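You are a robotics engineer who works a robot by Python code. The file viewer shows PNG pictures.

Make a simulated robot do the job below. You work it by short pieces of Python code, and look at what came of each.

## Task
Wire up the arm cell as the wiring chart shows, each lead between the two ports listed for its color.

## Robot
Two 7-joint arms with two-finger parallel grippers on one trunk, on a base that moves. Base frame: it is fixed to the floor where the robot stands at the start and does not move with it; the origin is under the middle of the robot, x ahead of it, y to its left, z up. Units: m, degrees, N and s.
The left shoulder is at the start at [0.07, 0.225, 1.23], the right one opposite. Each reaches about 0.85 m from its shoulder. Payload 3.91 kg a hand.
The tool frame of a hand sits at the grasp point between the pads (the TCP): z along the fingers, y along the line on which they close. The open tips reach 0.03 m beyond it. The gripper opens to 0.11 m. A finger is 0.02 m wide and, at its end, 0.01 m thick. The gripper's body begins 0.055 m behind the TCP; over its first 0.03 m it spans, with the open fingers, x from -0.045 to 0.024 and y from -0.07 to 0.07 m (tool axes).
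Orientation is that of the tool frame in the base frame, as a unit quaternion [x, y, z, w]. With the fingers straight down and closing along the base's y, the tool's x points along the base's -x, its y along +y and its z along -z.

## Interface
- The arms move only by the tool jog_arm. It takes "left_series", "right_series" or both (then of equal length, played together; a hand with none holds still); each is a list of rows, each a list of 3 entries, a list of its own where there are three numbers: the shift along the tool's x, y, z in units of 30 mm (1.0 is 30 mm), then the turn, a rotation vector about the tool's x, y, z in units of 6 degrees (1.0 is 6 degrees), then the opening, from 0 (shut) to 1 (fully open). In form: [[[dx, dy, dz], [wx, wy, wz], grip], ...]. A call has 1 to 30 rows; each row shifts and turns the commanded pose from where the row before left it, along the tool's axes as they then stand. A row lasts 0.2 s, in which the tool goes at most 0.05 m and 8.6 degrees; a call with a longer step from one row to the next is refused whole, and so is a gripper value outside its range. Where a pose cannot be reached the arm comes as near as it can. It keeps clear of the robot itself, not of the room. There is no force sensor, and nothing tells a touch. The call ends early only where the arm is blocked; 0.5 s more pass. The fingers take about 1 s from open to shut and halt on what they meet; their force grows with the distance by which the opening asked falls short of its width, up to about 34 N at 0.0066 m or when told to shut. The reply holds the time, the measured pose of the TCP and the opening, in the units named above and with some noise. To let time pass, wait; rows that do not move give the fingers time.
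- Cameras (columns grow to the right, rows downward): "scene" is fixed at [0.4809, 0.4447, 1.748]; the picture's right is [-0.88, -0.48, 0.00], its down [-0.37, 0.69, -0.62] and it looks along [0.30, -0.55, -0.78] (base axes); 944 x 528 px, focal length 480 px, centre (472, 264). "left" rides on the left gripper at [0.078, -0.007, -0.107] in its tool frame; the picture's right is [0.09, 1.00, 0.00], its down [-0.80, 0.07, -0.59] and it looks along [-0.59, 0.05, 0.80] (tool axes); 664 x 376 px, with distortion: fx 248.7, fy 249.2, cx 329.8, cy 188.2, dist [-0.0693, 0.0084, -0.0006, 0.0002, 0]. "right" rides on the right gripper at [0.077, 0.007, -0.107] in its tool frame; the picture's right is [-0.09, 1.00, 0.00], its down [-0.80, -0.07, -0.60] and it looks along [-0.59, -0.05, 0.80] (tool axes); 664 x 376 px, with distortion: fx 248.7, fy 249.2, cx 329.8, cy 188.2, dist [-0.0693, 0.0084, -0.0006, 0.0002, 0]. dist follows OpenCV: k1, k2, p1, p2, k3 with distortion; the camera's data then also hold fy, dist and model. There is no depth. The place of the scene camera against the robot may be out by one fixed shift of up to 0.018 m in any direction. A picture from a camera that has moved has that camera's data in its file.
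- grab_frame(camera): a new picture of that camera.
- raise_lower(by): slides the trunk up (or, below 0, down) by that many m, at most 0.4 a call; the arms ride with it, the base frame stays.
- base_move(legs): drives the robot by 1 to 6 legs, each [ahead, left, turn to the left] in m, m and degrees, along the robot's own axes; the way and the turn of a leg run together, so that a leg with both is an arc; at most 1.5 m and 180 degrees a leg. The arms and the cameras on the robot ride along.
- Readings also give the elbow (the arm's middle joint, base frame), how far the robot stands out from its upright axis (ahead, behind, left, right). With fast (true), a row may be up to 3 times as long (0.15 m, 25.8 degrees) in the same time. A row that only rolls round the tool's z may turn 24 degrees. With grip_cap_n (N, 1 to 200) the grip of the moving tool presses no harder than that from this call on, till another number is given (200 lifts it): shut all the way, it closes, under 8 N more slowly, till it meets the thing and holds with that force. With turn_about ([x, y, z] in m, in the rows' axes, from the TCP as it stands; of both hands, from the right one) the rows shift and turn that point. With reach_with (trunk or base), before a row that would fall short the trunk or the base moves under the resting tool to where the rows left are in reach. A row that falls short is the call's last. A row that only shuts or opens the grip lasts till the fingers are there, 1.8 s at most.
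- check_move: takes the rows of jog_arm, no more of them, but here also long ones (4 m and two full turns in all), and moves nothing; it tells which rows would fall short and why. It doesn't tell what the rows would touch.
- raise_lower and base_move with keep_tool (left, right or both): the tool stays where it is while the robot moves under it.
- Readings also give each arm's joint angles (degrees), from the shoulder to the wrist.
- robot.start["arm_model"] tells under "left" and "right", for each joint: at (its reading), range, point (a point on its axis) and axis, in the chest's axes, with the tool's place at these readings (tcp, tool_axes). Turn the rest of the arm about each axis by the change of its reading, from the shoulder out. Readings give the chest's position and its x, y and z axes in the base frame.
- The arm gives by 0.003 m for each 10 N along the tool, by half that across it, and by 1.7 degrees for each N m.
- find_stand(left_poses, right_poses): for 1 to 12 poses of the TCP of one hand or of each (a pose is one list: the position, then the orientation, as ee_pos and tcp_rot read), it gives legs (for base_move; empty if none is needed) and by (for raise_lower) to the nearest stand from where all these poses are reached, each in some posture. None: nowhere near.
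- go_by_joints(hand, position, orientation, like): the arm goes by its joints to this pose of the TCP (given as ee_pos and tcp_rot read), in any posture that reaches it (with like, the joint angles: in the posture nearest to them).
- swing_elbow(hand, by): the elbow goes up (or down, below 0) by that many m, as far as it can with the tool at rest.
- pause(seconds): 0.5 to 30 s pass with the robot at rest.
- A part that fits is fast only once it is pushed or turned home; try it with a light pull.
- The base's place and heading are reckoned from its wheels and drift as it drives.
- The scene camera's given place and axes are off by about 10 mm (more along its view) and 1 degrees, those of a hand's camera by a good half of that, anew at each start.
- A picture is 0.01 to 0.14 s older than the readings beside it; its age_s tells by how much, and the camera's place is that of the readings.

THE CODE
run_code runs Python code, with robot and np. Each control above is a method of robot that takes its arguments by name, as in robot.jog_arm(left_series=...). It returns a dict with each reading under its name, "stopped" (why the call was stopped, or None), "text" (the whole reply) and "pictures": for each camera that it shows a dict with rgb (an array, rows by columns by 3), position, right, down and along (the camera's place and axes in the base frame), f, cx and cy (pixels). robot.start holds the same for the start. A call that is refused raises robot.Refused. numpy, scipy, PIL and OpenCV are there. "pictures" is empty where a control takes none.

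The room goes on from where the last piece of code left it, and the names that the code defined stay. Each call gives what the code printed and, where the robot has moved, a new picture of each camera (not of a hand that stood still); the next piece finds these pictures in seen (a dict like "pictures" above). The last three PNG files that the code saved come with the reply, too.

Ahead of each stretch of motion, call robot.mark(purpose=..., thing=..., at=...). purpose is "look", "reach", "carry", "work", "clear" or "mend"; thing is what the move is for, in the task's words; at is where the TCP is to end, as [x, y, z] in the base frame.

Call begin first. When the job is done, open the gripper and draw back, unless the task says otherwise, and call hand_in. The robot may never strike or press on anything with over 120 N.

Request:
begin()

```text
The code runs in /workdir/runs/start0.
clock: 0.0
left_ee_pos: [0.4414, 0.0487, 1.0258]
left_tcp_rot: [0.0, 1.0, 0.001, -0.001]
left_width: 0.1098
left_joint angles: [107.8, 22.4, -99.4, 103.3, -83.7, 15.3, 170.4]
left_elbow: [0.3433, 0.3198, 1.3118]
right_ee_pos: [0.4113, -0.3049, 1.0537]
right_tcp_rot: [0.0, 1.0, 0.001, -0.001]
right_width: 0.1099
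right_joint angles: [-22.1, 132.0, 22.2, 121.0, -63.0, 28.9, 144.6]
right_elbow: [0.1638, -0.4432, 1.4153]
trunk travel left (down, up): [-0.725, 0.215]
robot x, y, heading: [0.0009, -0.0018, -0.1]
stands out: [0.486, 0.265, 0.382, 0.525]
chest position: [0.0051, -0.0015, 1.2302]
chest axes: [[1.0, 0.0, -0.0039], [0.0, 1.0, 0.0011], [0.0039, -0.0011, 1.0]]
at 0 s; pictures: scene, right, left
```

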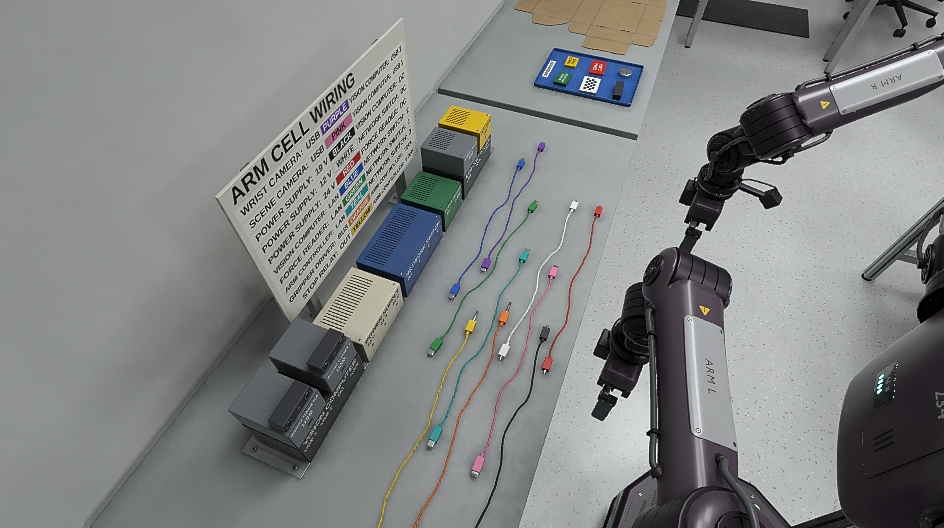

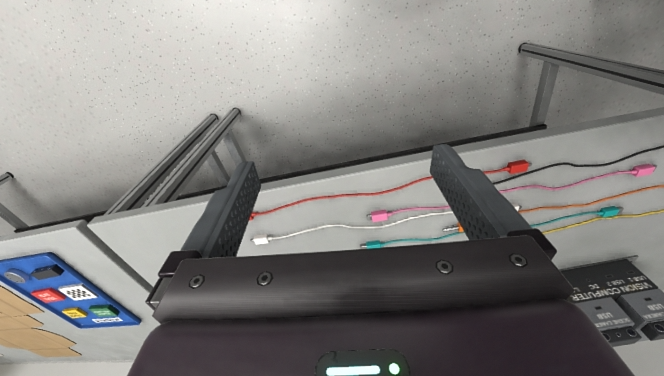

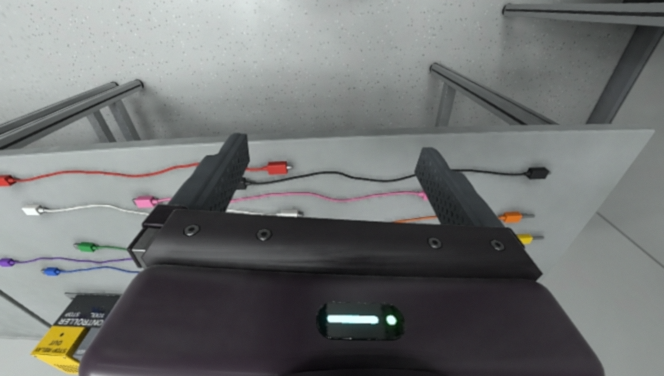

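```python
import cv2, json
from PIL import Image
S=robot.start
print(S.keys())
for k,v in S['pictures'].items():
    print(k,{a:(b if a!='rgb' else b.shape) for a,b in v.items()})
print(S['arm_model'])
print(S['text'])
im=S['pictures']['scene']['rgb']
def crop(im,x0,y0,x1,y1,s,name):
    c=im[y0:y1,x0:x1]
    c=cv2.resize(c,None,fx=s,fy=s,interpolation=cv2.INTER_CUBIC)
    Image.fromarray(c).save(name)
crop(im,200,10,440,330,4,'a.png')
crop(im,220,90,520,490,3,'b.png')
crop(im,360,130,640,528,3,'c.png')
```

```text
dict_keys(['stopped', 'text', 'clock', 'left_ee_pos', 'left_tcp_rot', 'left_width', 'left_joint angles', 'left_elbow', 'right_ee_pos', 'right_tcp_rot', 'right_width', 'right_joint angles', 'right_elbow', 'trunk travel left (down, up)', 'robot x, y, heading', 'stands out', 'chest position', 'chest axes', 'pictures', 'arm_model'])
scene {'position': array([0.4809, 0.4447, 1.748 ]), 'right': array([-0.8796, -0.4757,  0.    ]), 'down': array([-0.3727,  0.689 , -0.6216]), 'along': array([ 0.2957, -0.5467, -0.7834]), 'f': 479.5, 'cx': 472.0, 'cy': 264.0, 'age_s': 0.04, 'rgb': (528, 944, 3)}
right {'position': array([ 0.3347, -0.2981,  1.1607]), 'right': array([0.0877, 0.9961, 0.0011]), 'down': array([ 0.8021, -0.0712,  0.593 ]), 'along': array([ 0.5907, -0.051 , -0.8052]), 'f': 248.7, 'cx': 329.8, 'cy': 188.2, 'fy': 249.2, 'dist': array([-0.0693,  0.0084, -0.0006,  0.0002,  0.    ]), 'model': 'radial', 'age_s': 0.05, 'rgb': (376, 664, 3)}
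left {'position': array([0.3631, 0.0428, 1.133 ]), 'right': array([-0.088 ,  0.9961,  0.0024]), 'down': array([0.8012, 0.0693, 0.5944]), 'along': array([ 0.592 ,  0.0542, -0.8042]), 'f': 248.7, 'cx': 329.8, 'cy': 188.2, 'fy': 249.2, 'dist': array([-0.0693,  0.0084, -0.0006,  0.0002,  0.    ]), 'model': 'radial', 'age_s': 0.022, 'rgb': (376, 664, 3)}
{'left': {'at': [107.82, 22.38, -99.41, 103.26, -83.74, 15.27, 170.37], 'range': [[-66.0, 170.0], [-23.0, 147.0], [-147.0, 147.0], [2.0, 144.0], [-84.0, 84.0], [-115.0, 115.0], [-172.0, 172.0]], 'point': [[0.0653, 0.1563, 0.0003], [0.0653, 0.2263, 0.0002], [0.1444, 0.2606, 0.0259], [0.3372, 0.3224, 0.0852], [0.4118, 0.0476, 0.0613], [0.4318, 0.0509, -0.0109], [0.4321, 0.0508, -0.0659]], 'axis': [[0.0, -1.0, 0.0011], [-0.3096, 0.001, 0.9509], [-0.8792, -0.3811, -0.2859], [0.2463, 0.1502, -0.9575], [-0.9493, -0.1617, -0.2695], [-0.1673, 0.9859, -0.0023], [-0.0067, 0.0012, 1.0]], 'slides': [False, False, False, False, False, False, False], 'tcp': [0.4331, 0.0506, -0.2009], 'tool_axes': [[-1.0, 0.0, -0.0067], [0.0, 1.0, -0.0012], [0.0067, -0.0012, -1.0]]}, 'right': {'at': [-22.13, 132.01, 22.15, 121.02, -62.96, 28.88, 144.64], 'range': [[-66.0, 170.0], [-23.0, 147.0], [-147.0, 147.0], [2.0, 144.0], [-84.0, 84.0], [-115.0, 115.0], [-172.0, 172.0]], 'point': [[0.0653, -0.1537, 0.0006], [0.0653, -0.2237, 0.0007], [0.0877, -0.2905, 0.0566], [0.1594, -0.4414, 0.1855], [0.3724, -0.2809, 0.0829], [0.4024, -0.3019, 0.0175], [0.4028, -0.302, -0.0375]], 'axis': [[0.0, -1.0, 0.0011], [-0.9278, 0.0004, 0.3732], [0.2497, -0.7424, 0.6217], [-0.093, 0.6207, 0.7785], [0.7107, -0.5062, 0.4885], [0.5788, 0.8155, 0.003], [0.0068, -0.0012, -1.0]], 'slides': [False, False, False, False, False, False, False], 'tcp': [0.4037, -0.3021, -0.1725], 'tool_axes':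 [[-1.0, 0.0002, -0.0068], [0.0002, 1.0, -0.0012], [0.0068, -0.0012, -1.0]]}}
clock: 0.0
left_ee_pos: [0.4414, 0.0487, 1.0258]
left_tcp_rot: [0.0, 1.0, 0.001, -0.001]
left_width: 0.1098
left_joint angles: [107.8, 22.4, -99.4, 103.3, -83.7, 15.3, 170.4]
left_elbow: [0.3433, 0.3198, 1.3118]
right_ee_pos: [0.4113, -0.3049, 1.0537]
right_tcp_rot: [0.0, 1.0, 0.001, -0.001]
right_width: 0.1099
right_joint angles: [-22.1, 132.0, 22.2, 121.0, -63.0, 28.9, 144.6]
right_elbow: [0.1638, -0.4432, 1.4153]
trunk travel left (down, up): [-0.725, 0.215]
robot x, y, heading: [0.0009, -0.0018, -0.1]
stands out: [0.486, 0.265, 0.382, 0.525]
chest position: [0.0051, -0.0015, 1.2302]
chest axes: [[1.0, 0.0, -0.0039], [0.0, 1.0, 0.0011], [0.0039, -0.0011, 1.0]]
at 0 s; pictures: a.png, b.png, c.png
```

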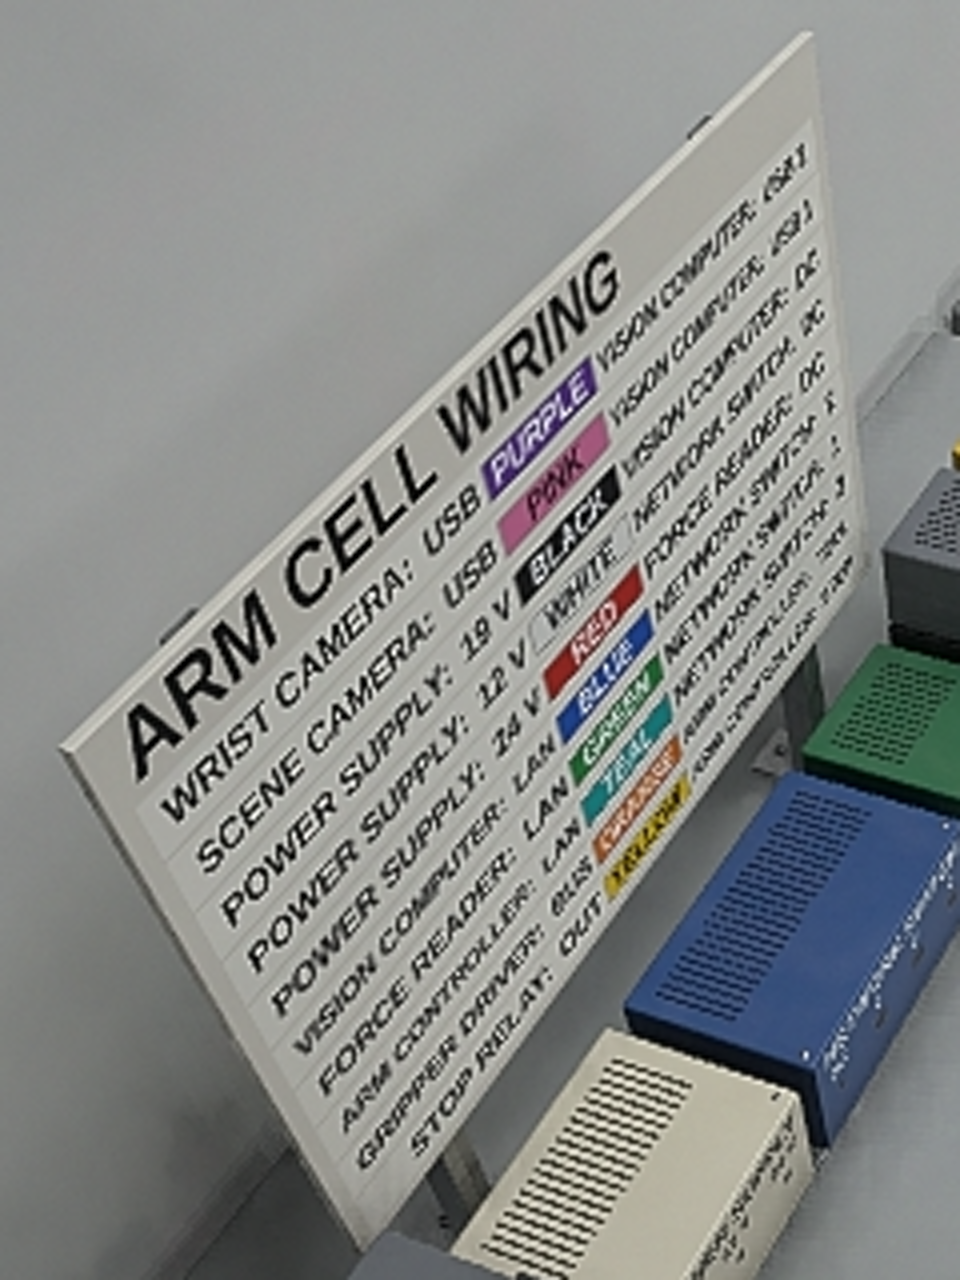

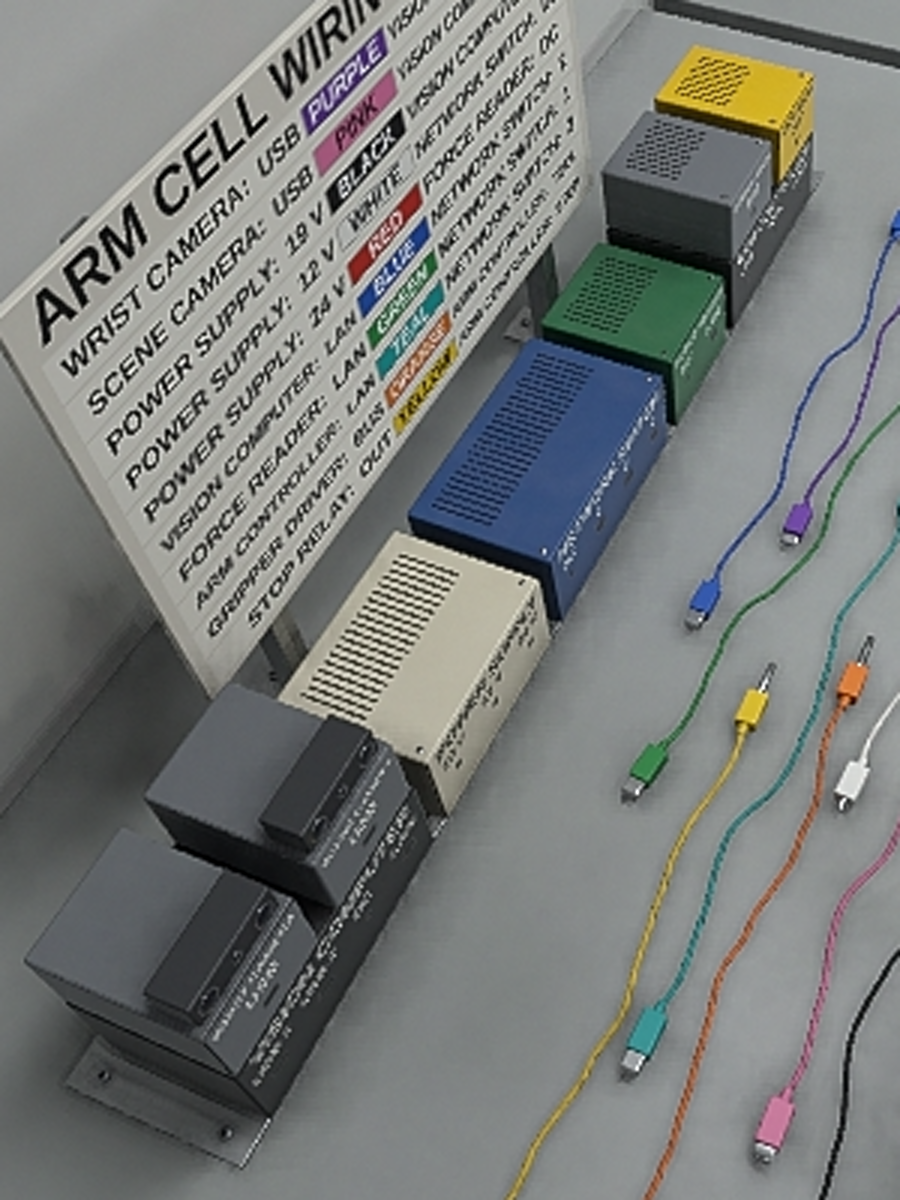

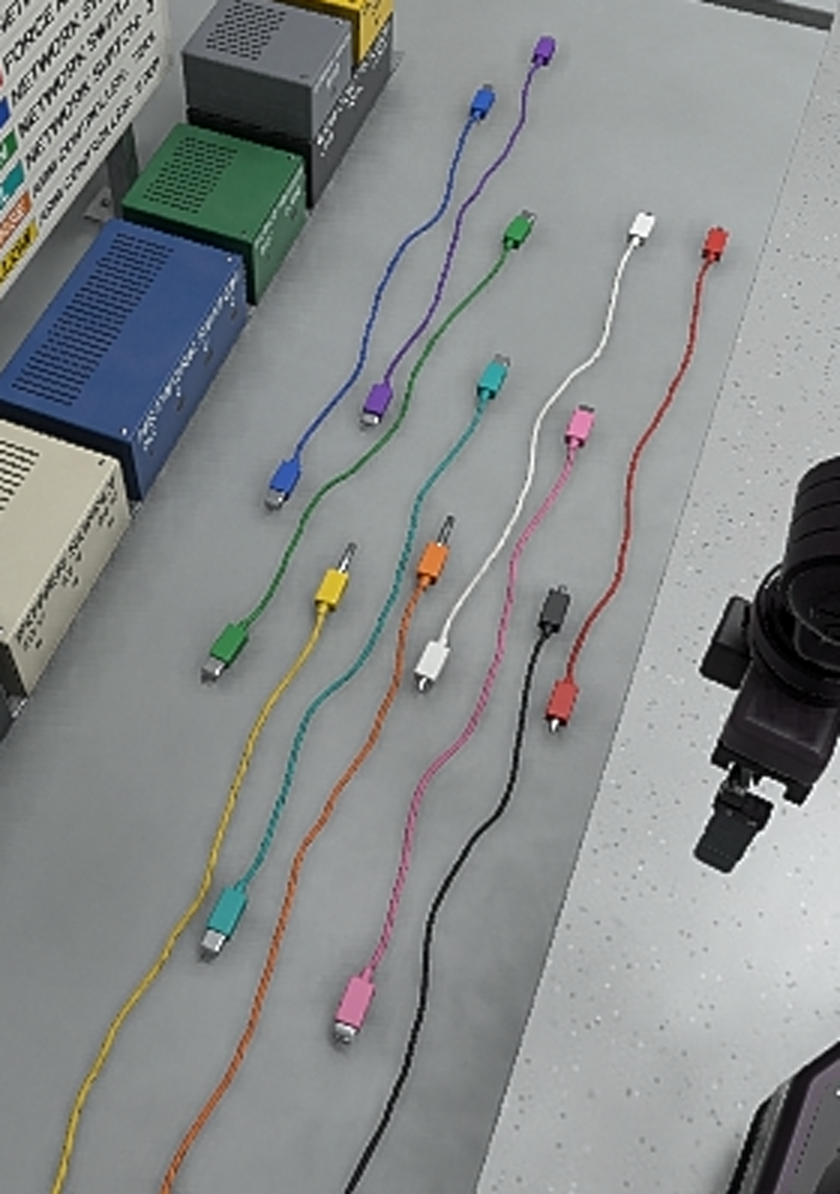

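```python
from scipy.spatial.transform import Rotation as Rot
np.set_printoptions(precision=4,suppress=True,linewidth=160)
def K_of(p):
    return np.array([[p['f'],0,p['cx']],[0,p.get('fy',p['f']),p['cy']],[0,0,1.]])
def Rc_of(p):
    R=np.array([p['right'],p['down'],p['along']]).T
    u,s,vt=np.linalg.svd(R); return u@vt
def ray(p,uv):
    d=p.get('dist',None)
    uv=np.array(uv,float).reshape(-1,1,2)
    n=cv2.undistortPointsIter(uv,K_of(p),np.array(d,float) if d is not None else np.zeros(5),None,None,(3,50,1e-9)).reshape(-1,2)
    v=np.c_[n,np.ones(len(n))]@Rc_of(p).T
    v/=np.linalg.norm(v,axis=1,keepdims=True)
    return v[0] if len(v)==1 else v
def proj(p,X):
    X=np.array(X,float).reshape(-1,3)
    c=(X-p['position'])@Rc_of(p)
    x=c[:,0]/c[:,2];y=c[:,1]/c[:,2]
    d=p.get('dist',None)
    if d is not None:
        r2=x*x+y*y;k=1+d[0]*r2+d[1]*r2*r2+d[4]*r2**3
        x,y=x*k+2*d[2]*x*y+d[3]*(r2+2*x*x),y*k+d[2]*(r2+2*y*y)+2*d[3]*x*y
    o=np.c_[x*p['f']+p['cx'],y*p.get('fy',p['f'])+p['cy']]
    return o[0] if len(o)==1 else o
def onplane(p,uv,z,axis=2):
    v=ray(p,uv); v2=np.atleast_2d(v)
    t=(z-p['position'][axis])/v2[:,axis]
    o=p['position']+v2*t[:,None]
    return o[0] if len(o)==1 else o
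def tri(obs):
    A=np.zeros((3,3));b=np.zeros(3)
    for p,uv in obs:
        v=ray(p,uv);M=np.eye(3)-np.outer(v,v);A+=M;b+=M@p['position']
    X=np.linalg.solve(A,b)
    return X,[np.round(proj(p,X)-uv,1) for p,uv in obs]
P0=S['pictures']
crop(P0['left']['rgb'],0,110,332,376,4,'a.png')
crop(P0['left']['rgb'],332,110,664,376,4,'b.png')
crop(P0['right']['rgb'],332,110,664,376,4,'c.png')
sc=P0['scene']
print('red L',tri([(sc,(547,364)),(P0['left'],(278,168)),(P0['right'],(518,167))]))
print('pink R',tri([(sc,(553,272)),(P0['left'],(143,202)),(P0['right'],(379,216))]))
print('white R',tri([(sc,(574,205)),(P0['left'],(31,211)),(P0['right'],(261,241))]))
print('pink L',tri([(sc,(479,463)),(P0['right'],(645,170))]))
```

```text
red L (array([ 0.5563, -0.0204,  0.84  ]), [array([0.2, 4.8]), array([-5.8,  3.2]), array([0.2, 0.5])])
pink R (array([ 0.6373, -0.2416,  0.8428]), [array([-0.9,  5.4]), array([-6.1,  3.3]), array([-1.9,  1. ])])
white R (array([ 0.6759, -0.4636,  0.848 ]), [array([-2.8,  6. ]), array([-8.4,  3.6]), array([-3.4,  0.6])])
pink L (array([0.5861, 0.214 , 0.8411]), [array([2.5, 3. ]), array([-2.7,  3.6])])
at 0 s; pictures: a.png, b.png, c.png
```

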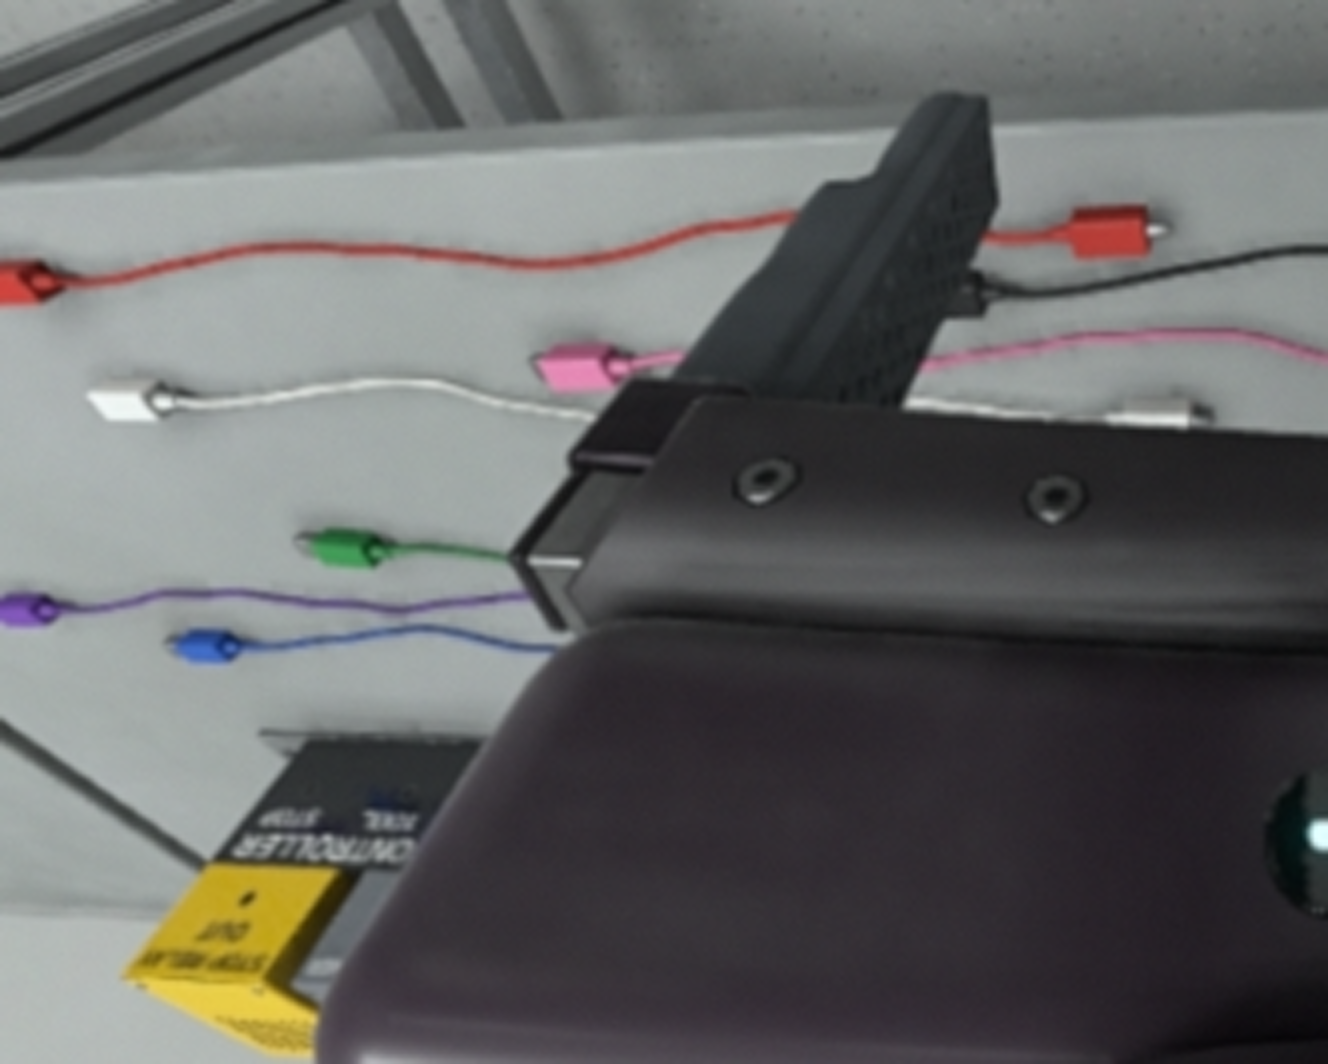

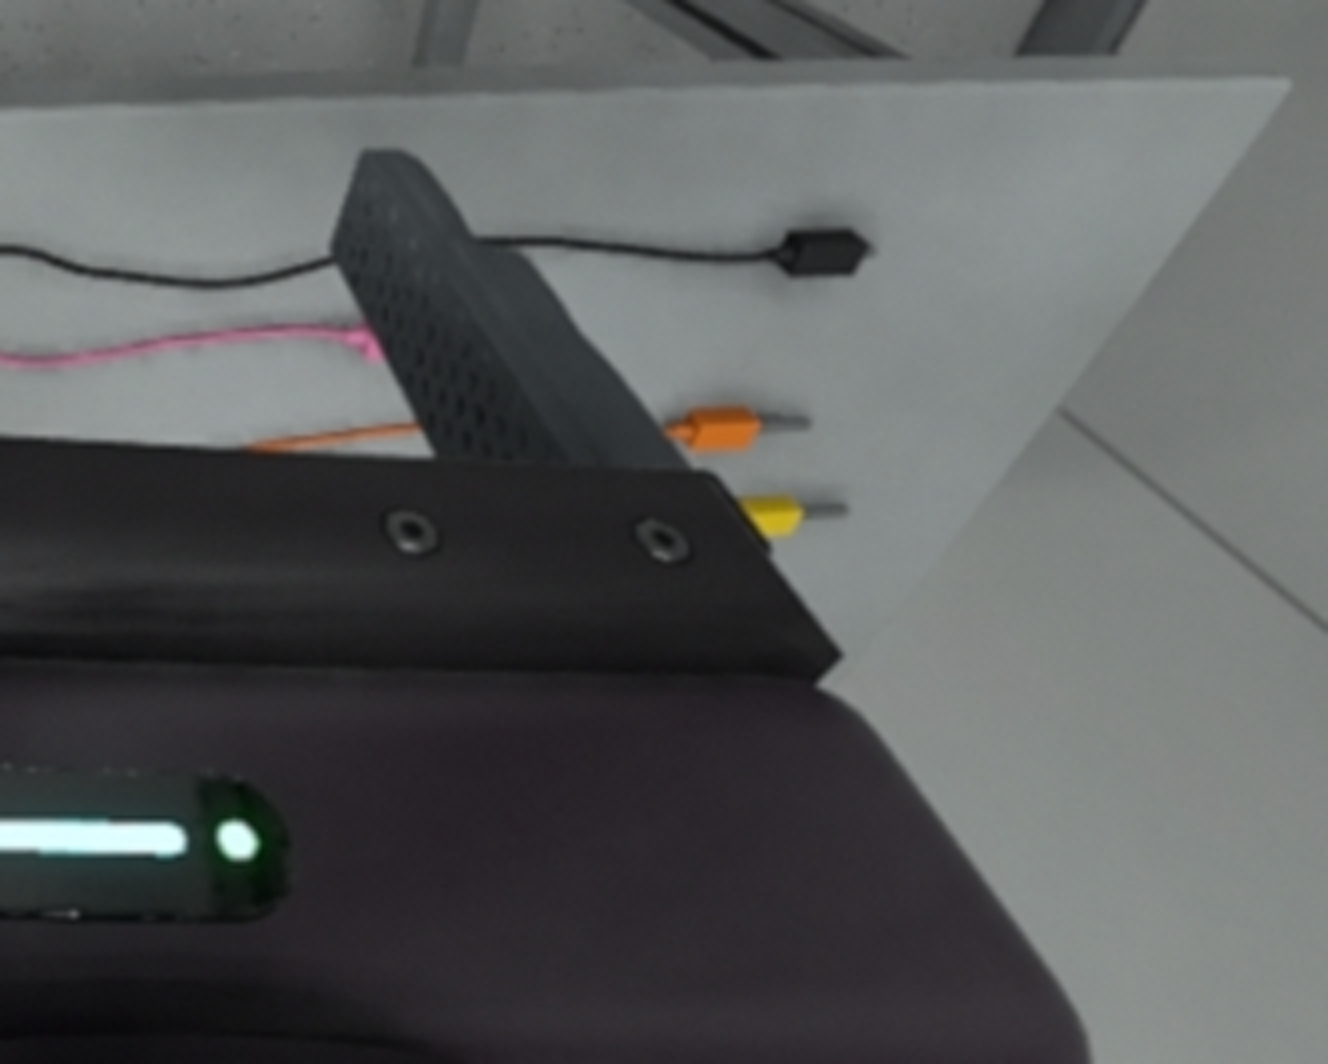

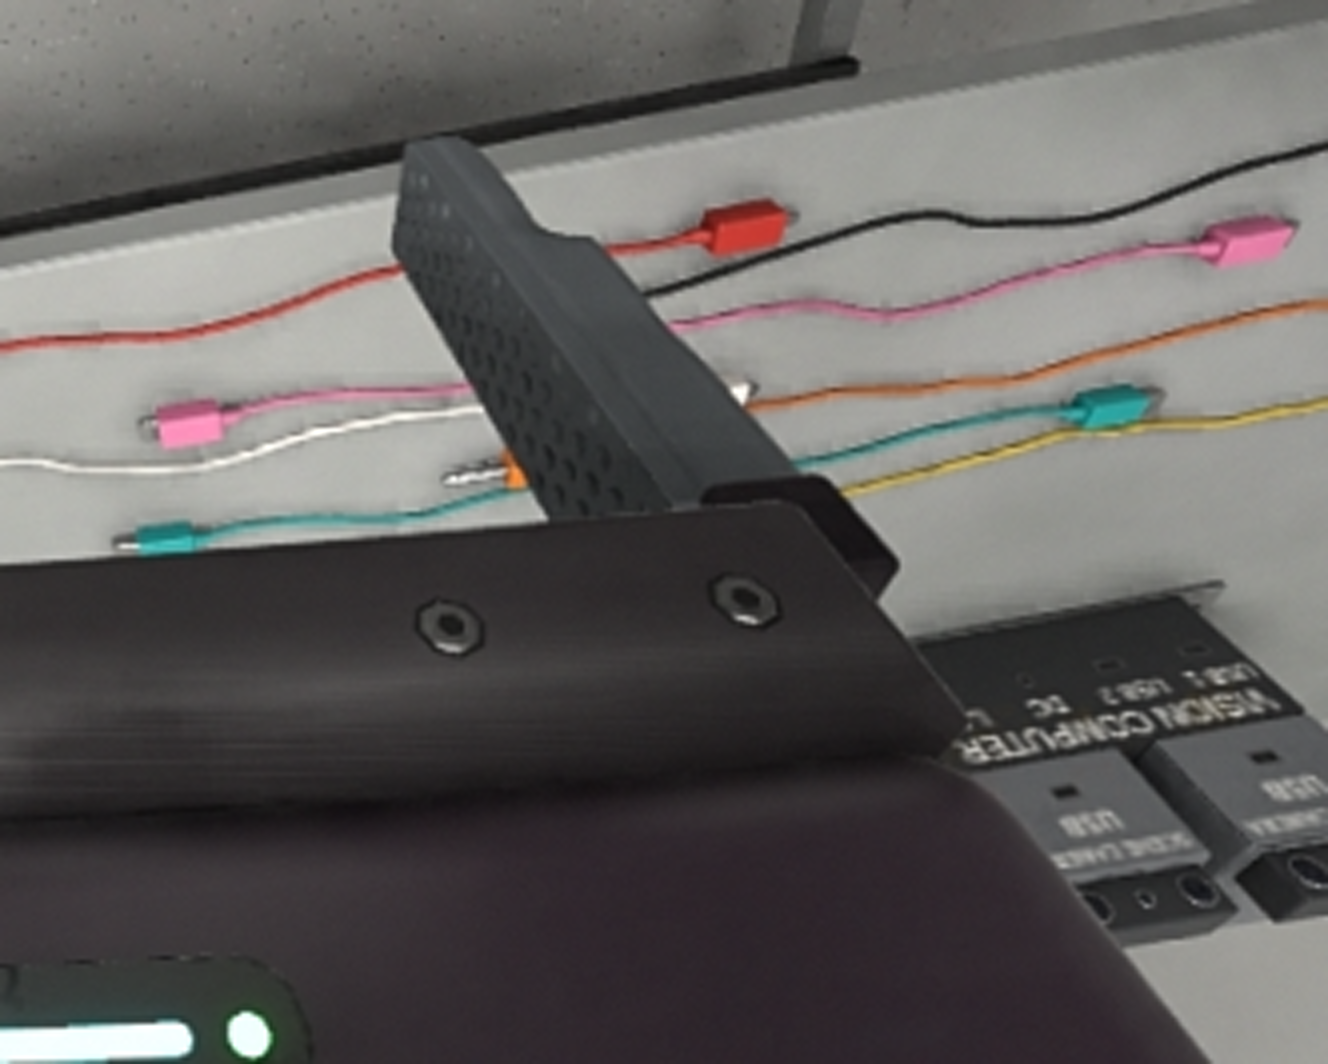

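```python
def grab(cam,n=1):
    ps=[robot.grab_frame(camera=cam)['pictures'][cam] for i in range(n)]
    p=dict(ps[-1]); 
    p['rgb']=np.clip(np.mean([q['rgb'].astype(float) for q in ps],0)+.5,0,255).astype(np.uint8)
    p['position']=np.mean([q['position'] for q in ps],0)
    for k in('right','down','along'): p[k]=np.mean([q[k] for q in ps],0)
    return p
def rect(p,O,U,V,w,h,res,interp=cv2.INTER_CUBIC):
    O,U,V=map(lambda a:np.array(a,float),(O,U,V))
    nu,nv=int(round(w/res)),int(round(h/res))
    uu,vv=np.meshgrid(np.arange(nu)*res,np.arange(nv)*res)
    X=O+uu[...,None]*U+vv[...,None]*V
    Xf=X.reshape(-1,3)
    q=proj(p,Xf)
    c=(Xf-p['position'])@Rc_of(p)
    bad=(c[:,2]<=0.01)|(np.hypot(c[:,0],c[:,1])>2.2*np.abs(c[:,2]))
    q[bad]=-10
    q=q.reshape(nv,nu,2).astype(np.float32)
    return cv2.remap(p['rgb'],q[...,0],q[...,1],interp)
def topmap(p,z,x0=0.45,x1=1.15,y0=-0.75,y1=0.65,res=0.001,step=0.1):
    im=rect(p,[x1,y1,z],[0,-1,0],[-1,0,0],y1-y0,x1-x0,res).copy()
    for x in np.arange(np.ceil(x0/step-1e-6)*step,x1,step):
        r=int(round((x1-x)/res)); cv2.line(im,(0,r),(12,r),(255,255,0),1); cv2.putText(im,'%.2f'%x,(14,r+4),0,.45,(255,255,0),1)
        for y in np.arange(np.ceil(y0/step-1e-6)*step,y1,step):
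            cv2.circle(im,(int(round((y1-y)/res)),r),1,(255,255,0),-1)
    for y in np.arange(np.ceil(y0/step-1e-6)*step,y1,step):
        c=int(round((y1-y)/res)); cv2.line(im,(c,0),(c,12),(255,255,0),1); cv2.putText(im,'%.2f'%y,(c-15,26),0,.45,(255,255,0),1)
    return im
def save(im,n): Image.fromarray(im).save(n)
sc0=grab('scene',6)
save(topmap(sc0,0.84),'a.png')
# box base line
for uv in[(309,462),(368,362),(406,296),(445,231),(463,200),(489,158)]:
    print(uv,onplane(sc0,uv,0.837))
# chart corners homography
src=np.float32([[216,197],[403,18],[417,155],[291,322]])
H=cv2.getPerspectiveTransform(src,np.float32([[20,20],[1380,20],[1380,780],[20,780]]))
save(cv2.warpPerspective(sc0['rgb'],H,(1400,800),flags=cv2.INTER_CUBIC),'b.png')
```

```text
(309, 462) [0.867  0.3567 0.837 ]
(368, 362) [0.8915 0.1418 0.837 ]
(406, 296) [ 0.9137 -0.036   0.837 ]
(445, 231) [ 0.9371 -0.2532  0.837 ]
(463, 200) [ 0.9517 -0.3744  0.837 ]
(489, 158) [ 0.9701 -0.565   0.837 ]
at 0 s; pictures: a.png, b.png
```

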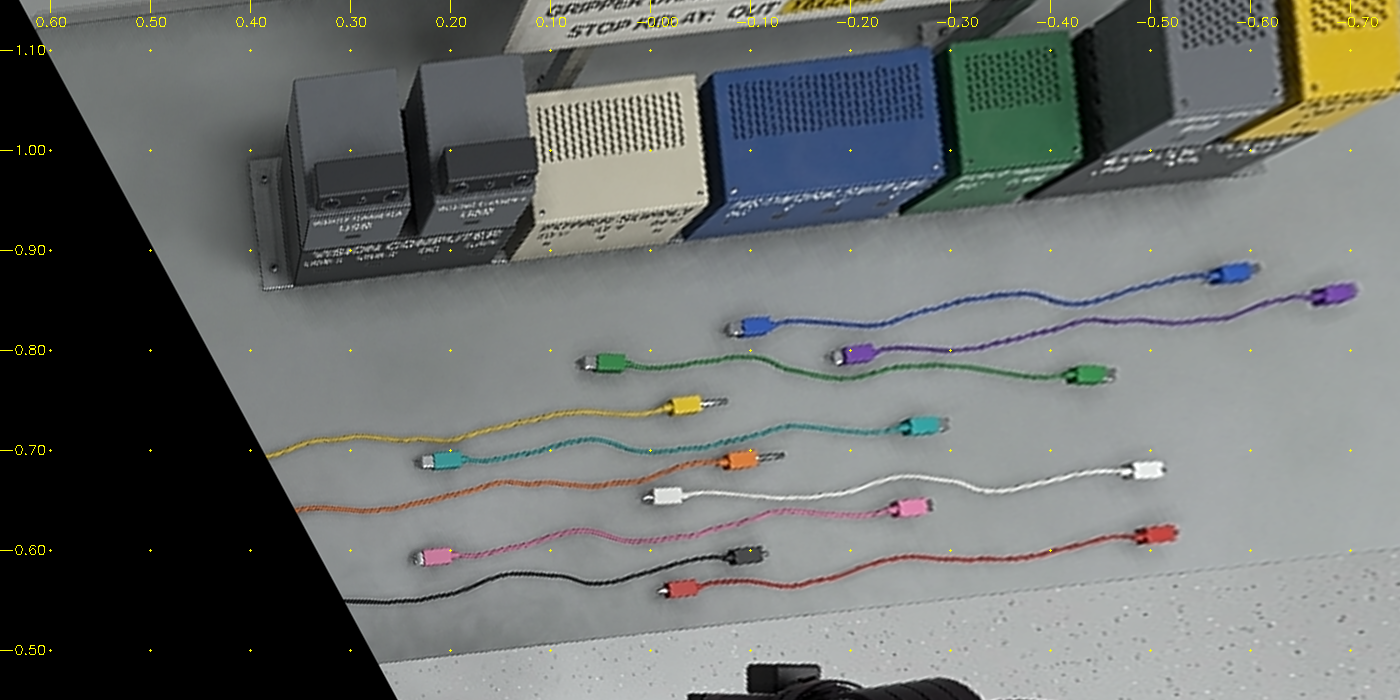

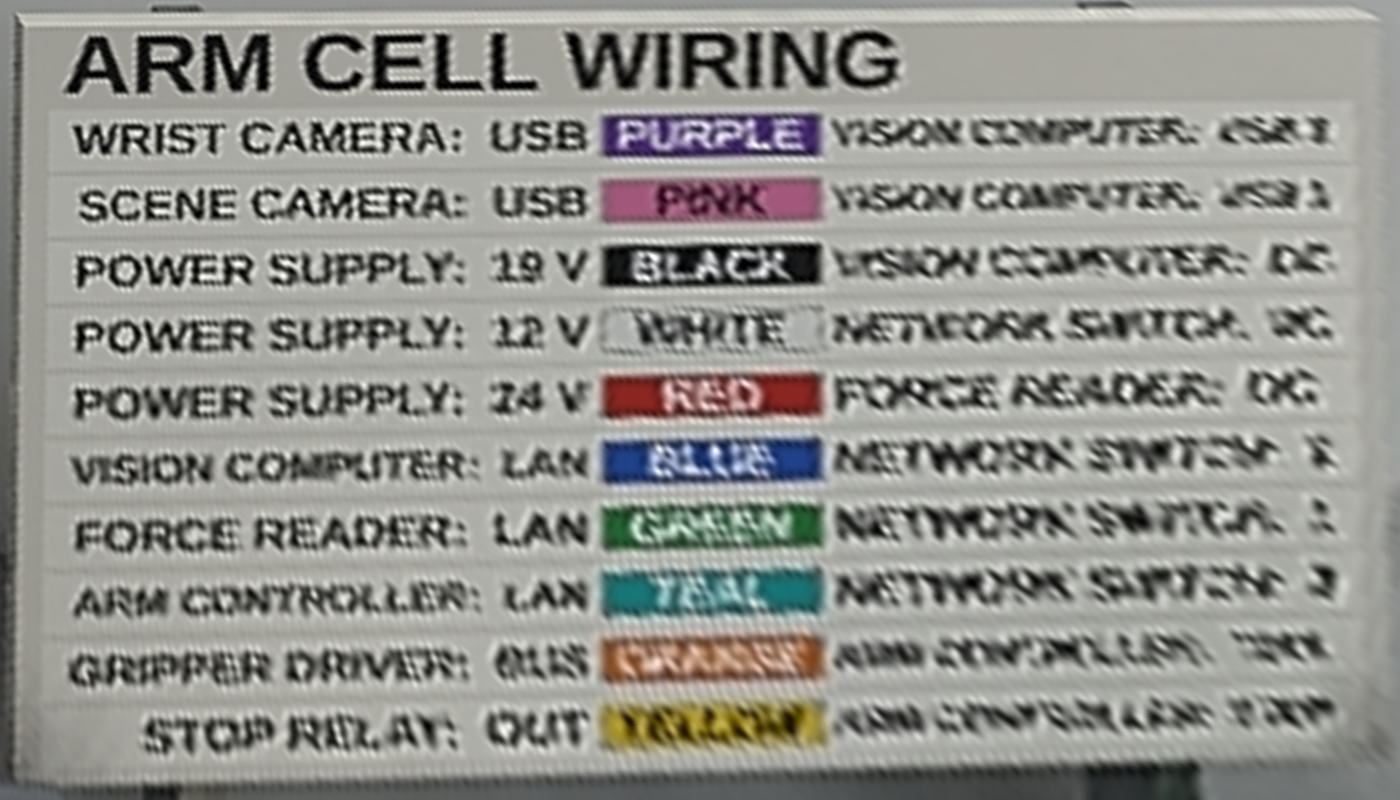

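```python
AM=S['arm_model']
def rotm(ax,t):
    x,y,z=ax;c,s=np.cos(t),np.sin(t);C=1-c
    return np.array([[c+x*x*C,x*y*C-z*s,x*z*C+y*s],[y*x*C+z*s,c+y*y*C,y*z*C-x*s],[z*x*C-y*s,z*y*C+x*s,c+z*z*C]])
ARM={}
for h in AM:
    m=AM[h]
    ax=np.array(m['axis']);ax/=np.linalg.norm(ax,axis=1,keepdims=True)
    Rt=np.array(m['tool_axes']).T;u,s,vt=np.linalg.svd(Rt)
    ARM[h]=dict(at=np.array(m['at']),rng=np.array(m['range']),pt=np.array(m['point']),ax=ax,tcp=np.array(m['tcp']),R=u@vt)
def fk(h,q):
    m=ARM[h];R=np.eye(3);t=np.zeros(3);P=[];A=[]
    for i in range(7):
        P.append(R@m['pt'][i]+t);A.append(R@m['ax'][i])
        Ri=rotm(m['ax'][i],np.radians(q[i]-m['at'][i]))
        t=t+R@(m['pt'][i]-Ri@m['pt'][i]);R=R@Ri
    return R@m['tcp']+t,R@m['R'],np.array(P),np.array(A)
def ik(h,p,R,q0,it=80,center=0.3):
    m=ARM[h];q=np.array(q0,float);lo,hi=m['rng'].T;mid=(lo+hi)/2;half=(hi-lo)/2
    for k in range(it):
        pp,RR,P,A=fk(h,q)
        e=np.r_[p-pp,0.3*Rot.from_matrix(R@RR.T).as_rotvec()]
        J=np.r_[np.cross(A,pp-P).T,0.3*A.T]
        u=(q-mid)/half
        w=1/(1+30*np.maximum(np.abs(u)-.85,0)/.15)
        Jw=J*w
        Ji=(Jw.T)@np.linalg.inv(J@Jw.T+1e-4*np.eye(6))
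        dq=Ji@e
        if k<it-10: dq+=(np.eye(7)-Ji@J)@(-center*u**5*0.5)
        n=np.abs(dq).max()
        if n>.3:dq*=.3/n
        q=np.clip(q+np.degrees(dq),lo,hi)
    pp,RR,P,A=fk(h,q)
    err=np.linalg.norm(p-pp)+0.3*np.linalg.norm(Rot.from_matrix(R@RR.T).as_rotvec())
    return q,err,np.min(np.minimum(q-lo,hi-q)),P
def Rtool(yaw,a,cfg):
    # plug points along yaw; fingers lean forward by a from straight down
    y,a=np.radians(yaw),np.radians(a)
    f=np.array([np.cos(y),np.sin(y),0]);up=np.array([0,0,1.])
    z=f*np.sin(a)-up*np.cos(a)
    x=f*np.cos(a)+up*np.sin(a)
    if cfg=='A':x=-x
    return np.array([x,np.cross(z,x),z]).T
rng=np.random.default_rng(0)
def best(h,p,R,n=8):
    out=[]
    lo,hi=ARM[h]['rng'].T
    for i in range(n):
        q,e,mg,P=ik(h,np.array(p),R,lo+(hi-lo)*rng.uniform(.15,.85,7),it=50)
        if e<1e-3: out.append((mg,q,P[3]))
    out.sort(key=lambda t:-t[0]);return out
import time
t0=time.time()
for cfg,a in(('A',30),('B',45)):
  for dz in(-0.25,-0.4):
    for nm,yaw,p in(('pick',90,(0.45,0.24)),('pick',90,(0.6,0.24)),('ins',0,(0.62,0.2)),('ins',0,(0.62,0.0))):
        o=best('left',[p[0],p[1],dz],Rtool(yaw,a,cfg))
        print(cfg,dz,nm,p,[(round(m),q.round().astype(int).tolist(),e.round(2).tolist()) for m,q,e in o[:1]+o[-1:]])
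print(time.time()-t0)
```

```text
A -0.25 pick (0.45, 0.24) [(6, [123, 17, -138, 105, -78, 15, -107], [0.32, 0.3, 0.15]), (6, [123, 17, -138, 105, -78, 15, -107], [0.32, 0.3, 0.15])]
A -0.25 pick (0.6, 0.24) []
A -0.25 ins (0.62, 0.2) [(22, [26, 2, -9, 97, 21, -93, -12], [0.22, 0.23, -0.26]), (16, [85, 43, -87, 90, -68, -24, 131], [0.3, 0.42, -0.02])]
A -0.25 ins (0.62, 0.0) [(19, [36, -4, -32, 84, -4, -92, 35], [0.26, 0.19, -0.23]), (11, [89, 10, -92, 72, -73, -26, 148], [0.36, 0.26, -0.0])]
A -0.4 pick (0.45, 0.24) [(2, [13, 24, -33, 100, 1, -113, 116], [0.15, 0.34, -0.27]), (2, [13, 24, -33, 100, 1, -113, 116], [0.15, 0.34, -0.27])]
A -0.4 pick (0.6, 0.24) [(16, [46, 3, -47, 42, 68, -99, 51], [0.29, 0.23, -0.2]), (14, [39, 11, -29, 60, -16, -101, 122], [0.27, 0.27, -0.22])]
A -0.4 ins (0.62, 0.2) [(42, [25, 21, -21, 81, -42, -63, 62], [0.2, 0.33, -0.25]), (18, [16, -5, -3, 84, 15, -70, -13], [0.17, 0.2, -0.28])]
A -0.4 ins (0.62, 0.0) [(30, [43, 7, -51, 66, -37, -65, 83], [0.28, 0.25, -0.21]), (6, [25, -17, -25, 65, 42, -63, -13], [0.2, 0.13, -0.25])]
B -0.25 pick (0.45, 0.24) [(2, [121, 0, -145, 100, -81, 20, 77], [0.33, 0.22, 0.14]), (2, [121, 0, -145, 100, -81, 20, 77], [0.33, 0.22, 0.14])]
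B -0.25 pick (0.6, 0.24) []
B -0.25 ins (0.62, 0.2) [(34, [84, 50, -93, 101, -50, -37, -52], [0.27, 0.44, -0.02]), (3, [-62, 144, 41, 103, -33, -25, -30], [0.29, 0.39, 0.11])]
B -0.25 ins (0.62, 0.0) [(33, [40, 10, -45, 91, -21, -80, -114], [0.27, 0.26, -0.22]), (9, [29, -14, -36, 84, 64, -67, 152], [0.22, 0.14, -0.24])]
B -0.4 pick (0.45, 0.24) []
B -0.4 pick (0.6, 0.24) [(17, [57, 3, -41, 28, -67, -98, -4], [0.33, 0.23, -0.15]), (11, [45, 11, -48, 53, -7, -104, -58], [0.29, 0.27, -0.2])]
B -0.4 ins (0.62, 0.2) [(55, [51, 46, -77, 89, -21, -43, -85], [0.24, 0.43, -0.14]), (7, [9, -16, 7, 89, 13, -51, 154], [0.13, 0.15, -0.28])]
B -0.4 ins (0.62, 0.0) [(38, [44, 15, -69, 76, -9, -61, -102], [0.27, 0.29, -0.21]), (2, [15, -21, -22, 72, 39, -42, 162], [0.16, 0.11, -0.26])]
3.2986037731170654
at 0 s; pictures: none, as the robot has not moved
```

```python
import os
print(os.cpu_count())
t0=time.time()
for cfg,a,yaw in(('A',25,90),('A',25,-90),('A',25,0)):
  for dz in(-0.35,-0.5):
    print(cfg,a,'yaw',yaw,'dz',dz,' cols y=-0.1,0.05,0.2,0.35,0.5')
    for x in(0.35,0.5,0.65):
        row=[]
        for y in(-0.1,0.05,0.2,0.35,0.5):
            o=best('left',[x,y,dz],Rtool(yaw,a,cfg),n=6)
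            row.append('%3d(%4d)'%(o[0][0],o[0][1][6]) if o else '   --    ')
        print(x,' '.join(row))
print(time.time()-t0)
```

```text
2
A 25 yaw 90 dz -0.35  cols y=-0.1,0.05,0.2,0.35,0.5
0.35    --      10( -77)   8( -86)   3(-113)  21(-139)
0.5    --        --       7(-113)   7(-131)  14(  82)
0.65    --        --      16(  66)  20( 124)  24( 112)
A 25 yaw 90 dz -0.5  cols y=-0.1,0.05,0.2,0.35,0.5
0.35   7( 141)   7( 137)  14( 134)  25( 121)  37(  44)
0.5    --      17( 123)  19(  72)  28(  60)  39( 120)
0.65    --        --        --        --        --    
A 25 yaw -90 dz -0.35  cols y=-0.1,0.05,0.2,0.35,0.5
0.35  27(  81)  21(  64)  21(  43)  30(  23)  33(   5)
0.5  26(  63)  27(  54)  23(  37)  16(  15)  12(  -9)
0.65   1( -61)  25(  39)  23(  24)   3(  31)    --    
A 25 yaw -90 dz -0.5  cols y=-0.1,0.05,0.2,0.35,0.5
0.35  36(  50)    --      41(  29)  42(  14)  28( -10)
0.5  21(  20)  33(  35)  25(  16)  29(   7)  17(-111)
0.65    --        --        --        --        --    
A 25 yaw 0 dz -0.35  cols y=-0.1,0.05,0.2,0.35,0.5
0.35  13(  68)  14(  53)   7( 149)  12(  97)  29(  89)
0.5  18(  61)  24(  29)  26( -17)  32( 114)  38(  96)
0.65   8(  80)  22(  48)  29(  38)  31(  14)  35( -29)
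A 25 yaw 0 dz -0.5  cols y=-0.1,0.05,0.2,0.35,0.5
0.35  30(  89)  38(  27)  28(  93)  32(  91)  48(  91)
0.5  21( 101)  42(  74)  49(  73)  53(  99)  34(  47)
0.65    --      26(  79)  44( 114)  43(  29)   8( -41)
24.686046838760376
at 0 s; pictures: none, as the robot has not moved
```

```python
L0,R0=P0['left'],P0['right']
print('left front foot',tri([(L0,(435,68)),(R0,(523,48))]))
print('right front foot',tri([(L0,(140,84)),(R0,(237,111))]))
for uv in[(545,127),(450,142),(300,168)]:
    print('rail',uv,onplane(R0,uv,0.02),onplane(R0,uv,0.1))
print('table corner',onplane(L0,(655,130),0.835),onplane(sc0,(636,141),0.835),onplane(sc0,(520,527),0.835))
for uv in[(612,500),(648,470),(604,527)]:
    print('base',uv,[onplane(sc0,uv,z) for z in(0.1,0.2,0.3)])
crop(sc0['rgb'],560,330,944,528,3,'a.png')
crop(R0['rgb'],0,0,664,240,2,'b.png')
for nm,uv in dict(chartTL=(216,197),chartTR=(403,18)).items(): print(nm,ray(sc0,uv))
# front view of box faces
n0=np.array([0.994,0.111,0]);u0=np.array([0.111,-0.994,0])
O=np.array([0.867,0.3567,0.837])
save(rect(sc0,O-0.05*u0+[0,0,0.2],u0,[0,0,-1],1.05,0.22,0.0007),'c.png')
```

```text
left front foot (array([0.5165, 0.4979, 0.0305]), [array([ 0.3, -0.9]), array([-0.2,  1. ])])
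right front foot (array([ 0.6828, -0.7615,  0.0296]), [array([-0. , -0.1]), array([0. , 0.1])])
rail (545, 127) [0.886  0.7492 0.02  ] [0.8473 0.6757 0.1   ]
rail (450, 142) [0.9353 0.2653 0.02  ] [0.8932 0.2258 0.1   ]
rail (300, 168) [ 1.0232 -0.5184  0.02  ] [ 0.9749 -0.5029  0.1   ]
table corner [0.4419 0.5111 0.835 ] [ 0.6133 -0.8521  0.835 ] [0.4835 0.2689 0.835 ]
base (612, 500) [array([ 0.2622, -0.0795,  0.1   ]), array([ 0.2755, -0.0477,  0.2   ]), array([ 0.2888, -0.0159,  0.3   ])]
base (648, 470) [array([ 0.1871, -0.2226,  0.1   ]), array([ 0.2049, -0.1821,  0.2   ]), array([ 0.2227, -0.1416,  0.3   ])]
base (604, 527) [array([0.2598, 0.0053, 0.1   ]), array([0.2732, 0.032 , 0.2   ]), array([0.2866, 0.0586, 0.3   ])]
chartTL [ 0.7156 -0.3406 -0.6098]
chartTR [ 0.5414 -0.7341 -0.4099]
at 0 s; pictures: a.png, b.png, c.png
```

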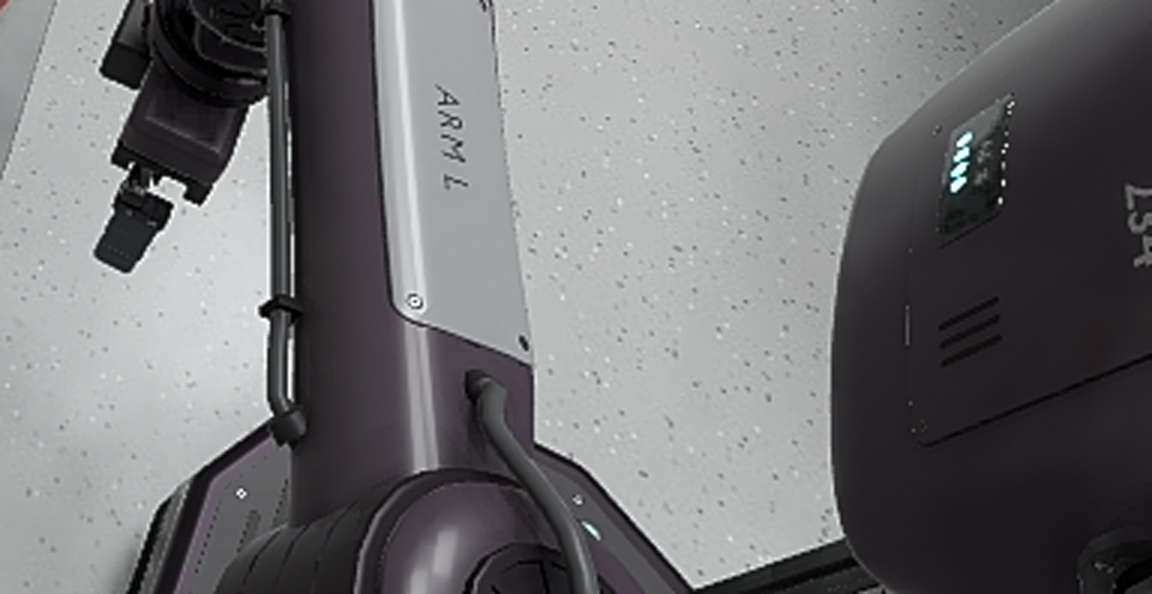

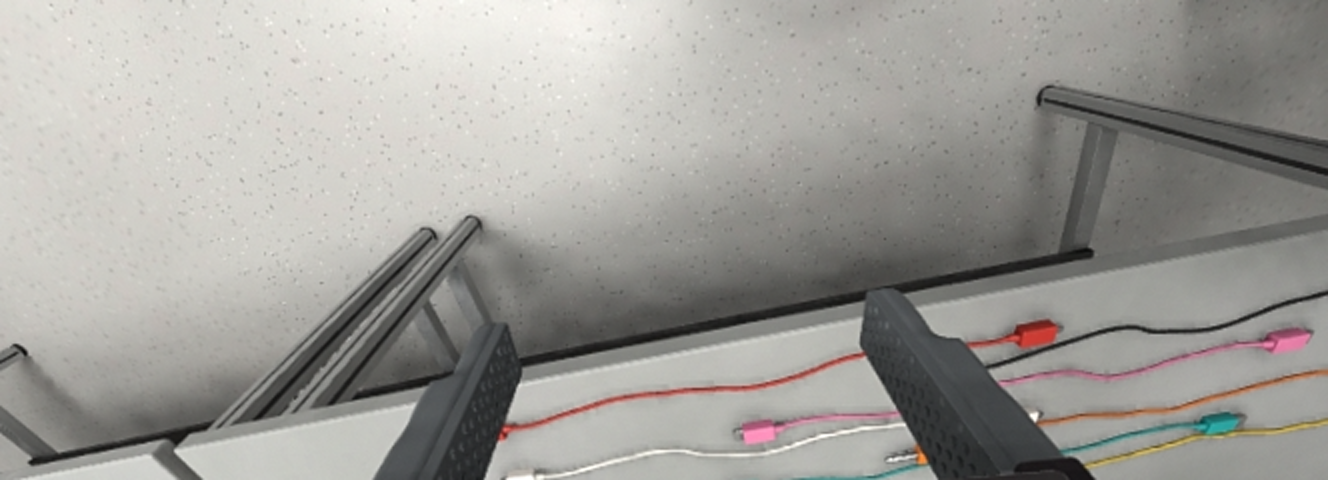

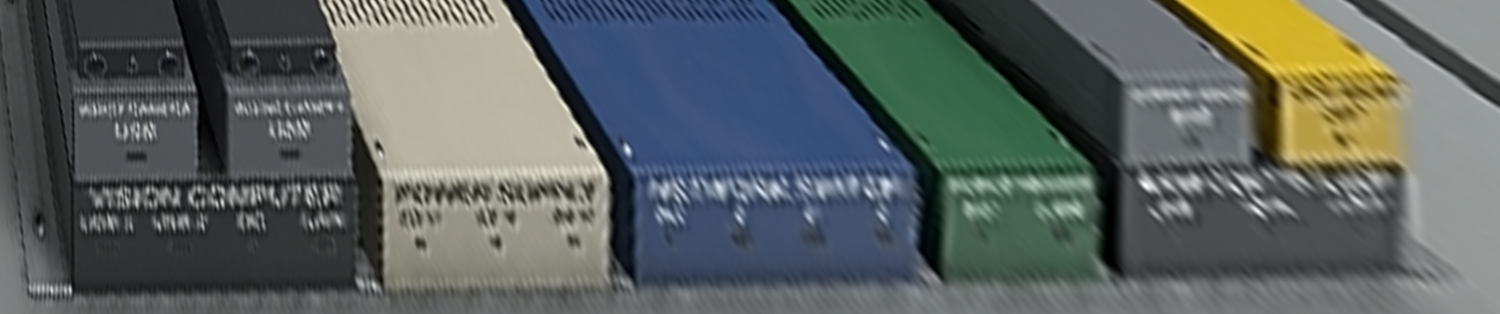

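```python
t0=time.time()
seeds=[[25,21,-21,70,-20,-80,100],[45,5,-45,50,40,-95,60],[15,25,-30,90,0,-100,115]]
for a in(30,):
    print('a',a,'cols x=.3 .35 .4 .45 .5 .55 .6 .65')
    for dz in(-0.3,-0.35,-0.4,-0.45,-0.5,-0.55,-0.6):
        row=[]
        for x in(.3,.35,.4,.45,.5,.55,.6,.65):
            b=None
            for s in seeds:
                q,e,mg,P=ik('left',np.array([x,0.23,dz]),Rtool(90,a,'A'),s,it=50)
                if e<1e-3 and(b is None or mg>b[0]):b=(mg,q)
            row.append('%3d'%b[0] if b else ' --')
        print(dz,' '.join(row))
for x,dz in((.5,-.5),(.4,-.55),(.55,-.45)):
    for s in seeds:
        q,e,mg,P=ik('left',np.array([x,0.23,dz]),Rtool(90,30,'A'),s,it=50);print(x,dz,q.round(),round(e,4),P[3].round(2))
print(time.time()-t0)
print([m for m in dir(robot) if not m.startswith('_')])
import inspect
for m in('check_move','jog_arm','go_by_joints','base_move','mark','find_stand'):
    try: print(m,inspect.signature(getattr(robot,m)),getattr(robot,m).__doc__)
    except Exception as e: print(m,e)
```

```text
a 30 cols x=.3 .35 .4 .45 .5 .55 .6 .65
-0.3  --  --  --  --  --  --   0   7
-0.35  --  --  --  --  --   1   6  17
-0.4  --  --  --   1   3   7  15  22
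-0.45   6   5   6   8  10  14  24  17
-0.5  12  12  13  15  18  26  25  --
-0.55  19  19  21  24  29  28  --  --
-0.6  28  30  32  32  28  15  --  --
0.5 -0.5 [ 22.  16. -42.  72.  17. -97. 106.] 0.0 [ 0.19  0.3  -0.26]
0.5 -0.5 [ 25.  14. -49.  67.  46. -96.  82.] 0.0 [ 0.2   0.28 -0.26]
0.5 -0.5 [ 22.  16. -43.  72.  19. -97. 105.] 0.0 [ 0.19  0.3  -0.26]
0.4 -0.55 [  9.  23. -49.  83.  24. -94. 110.] 0.0 [ 0.12  0.33 -0.28]
0.4 -0.55 [ 12.  21. -54.  79.  49. -94.  90.] 0.0 [ 0.14  0.32 -0.28]
0.4 -0.55 [  9.  23. -49.  83.  26. -94. 109.] 0.0 [ 0.13  0.33 -0.28]
0.55 -0.45 [  30.   14.  -39.   68.   12. -100.  105.] 0.0 [ 0.23  0.29 -0.25]
0.55 -0.45 [  33.   12.  -47.   63.   42. -100.   81.] 0.0 [ 0.24  0.28 -0.24]
0.55 -0.45 [  30.   14.  -40.   68.   14. -100.  104.] 0.0 [ 0.23  0.29 -0.25]
6.4900124073028564
['Refused', 'start']
check_move (**given) None
jog_arm (**given) None
go_by_joints (**given) None
base_move (**given) None
mark (**given) None
find_stand (**given) None
at 0 s; pictures: none, as the robot has not moved
```

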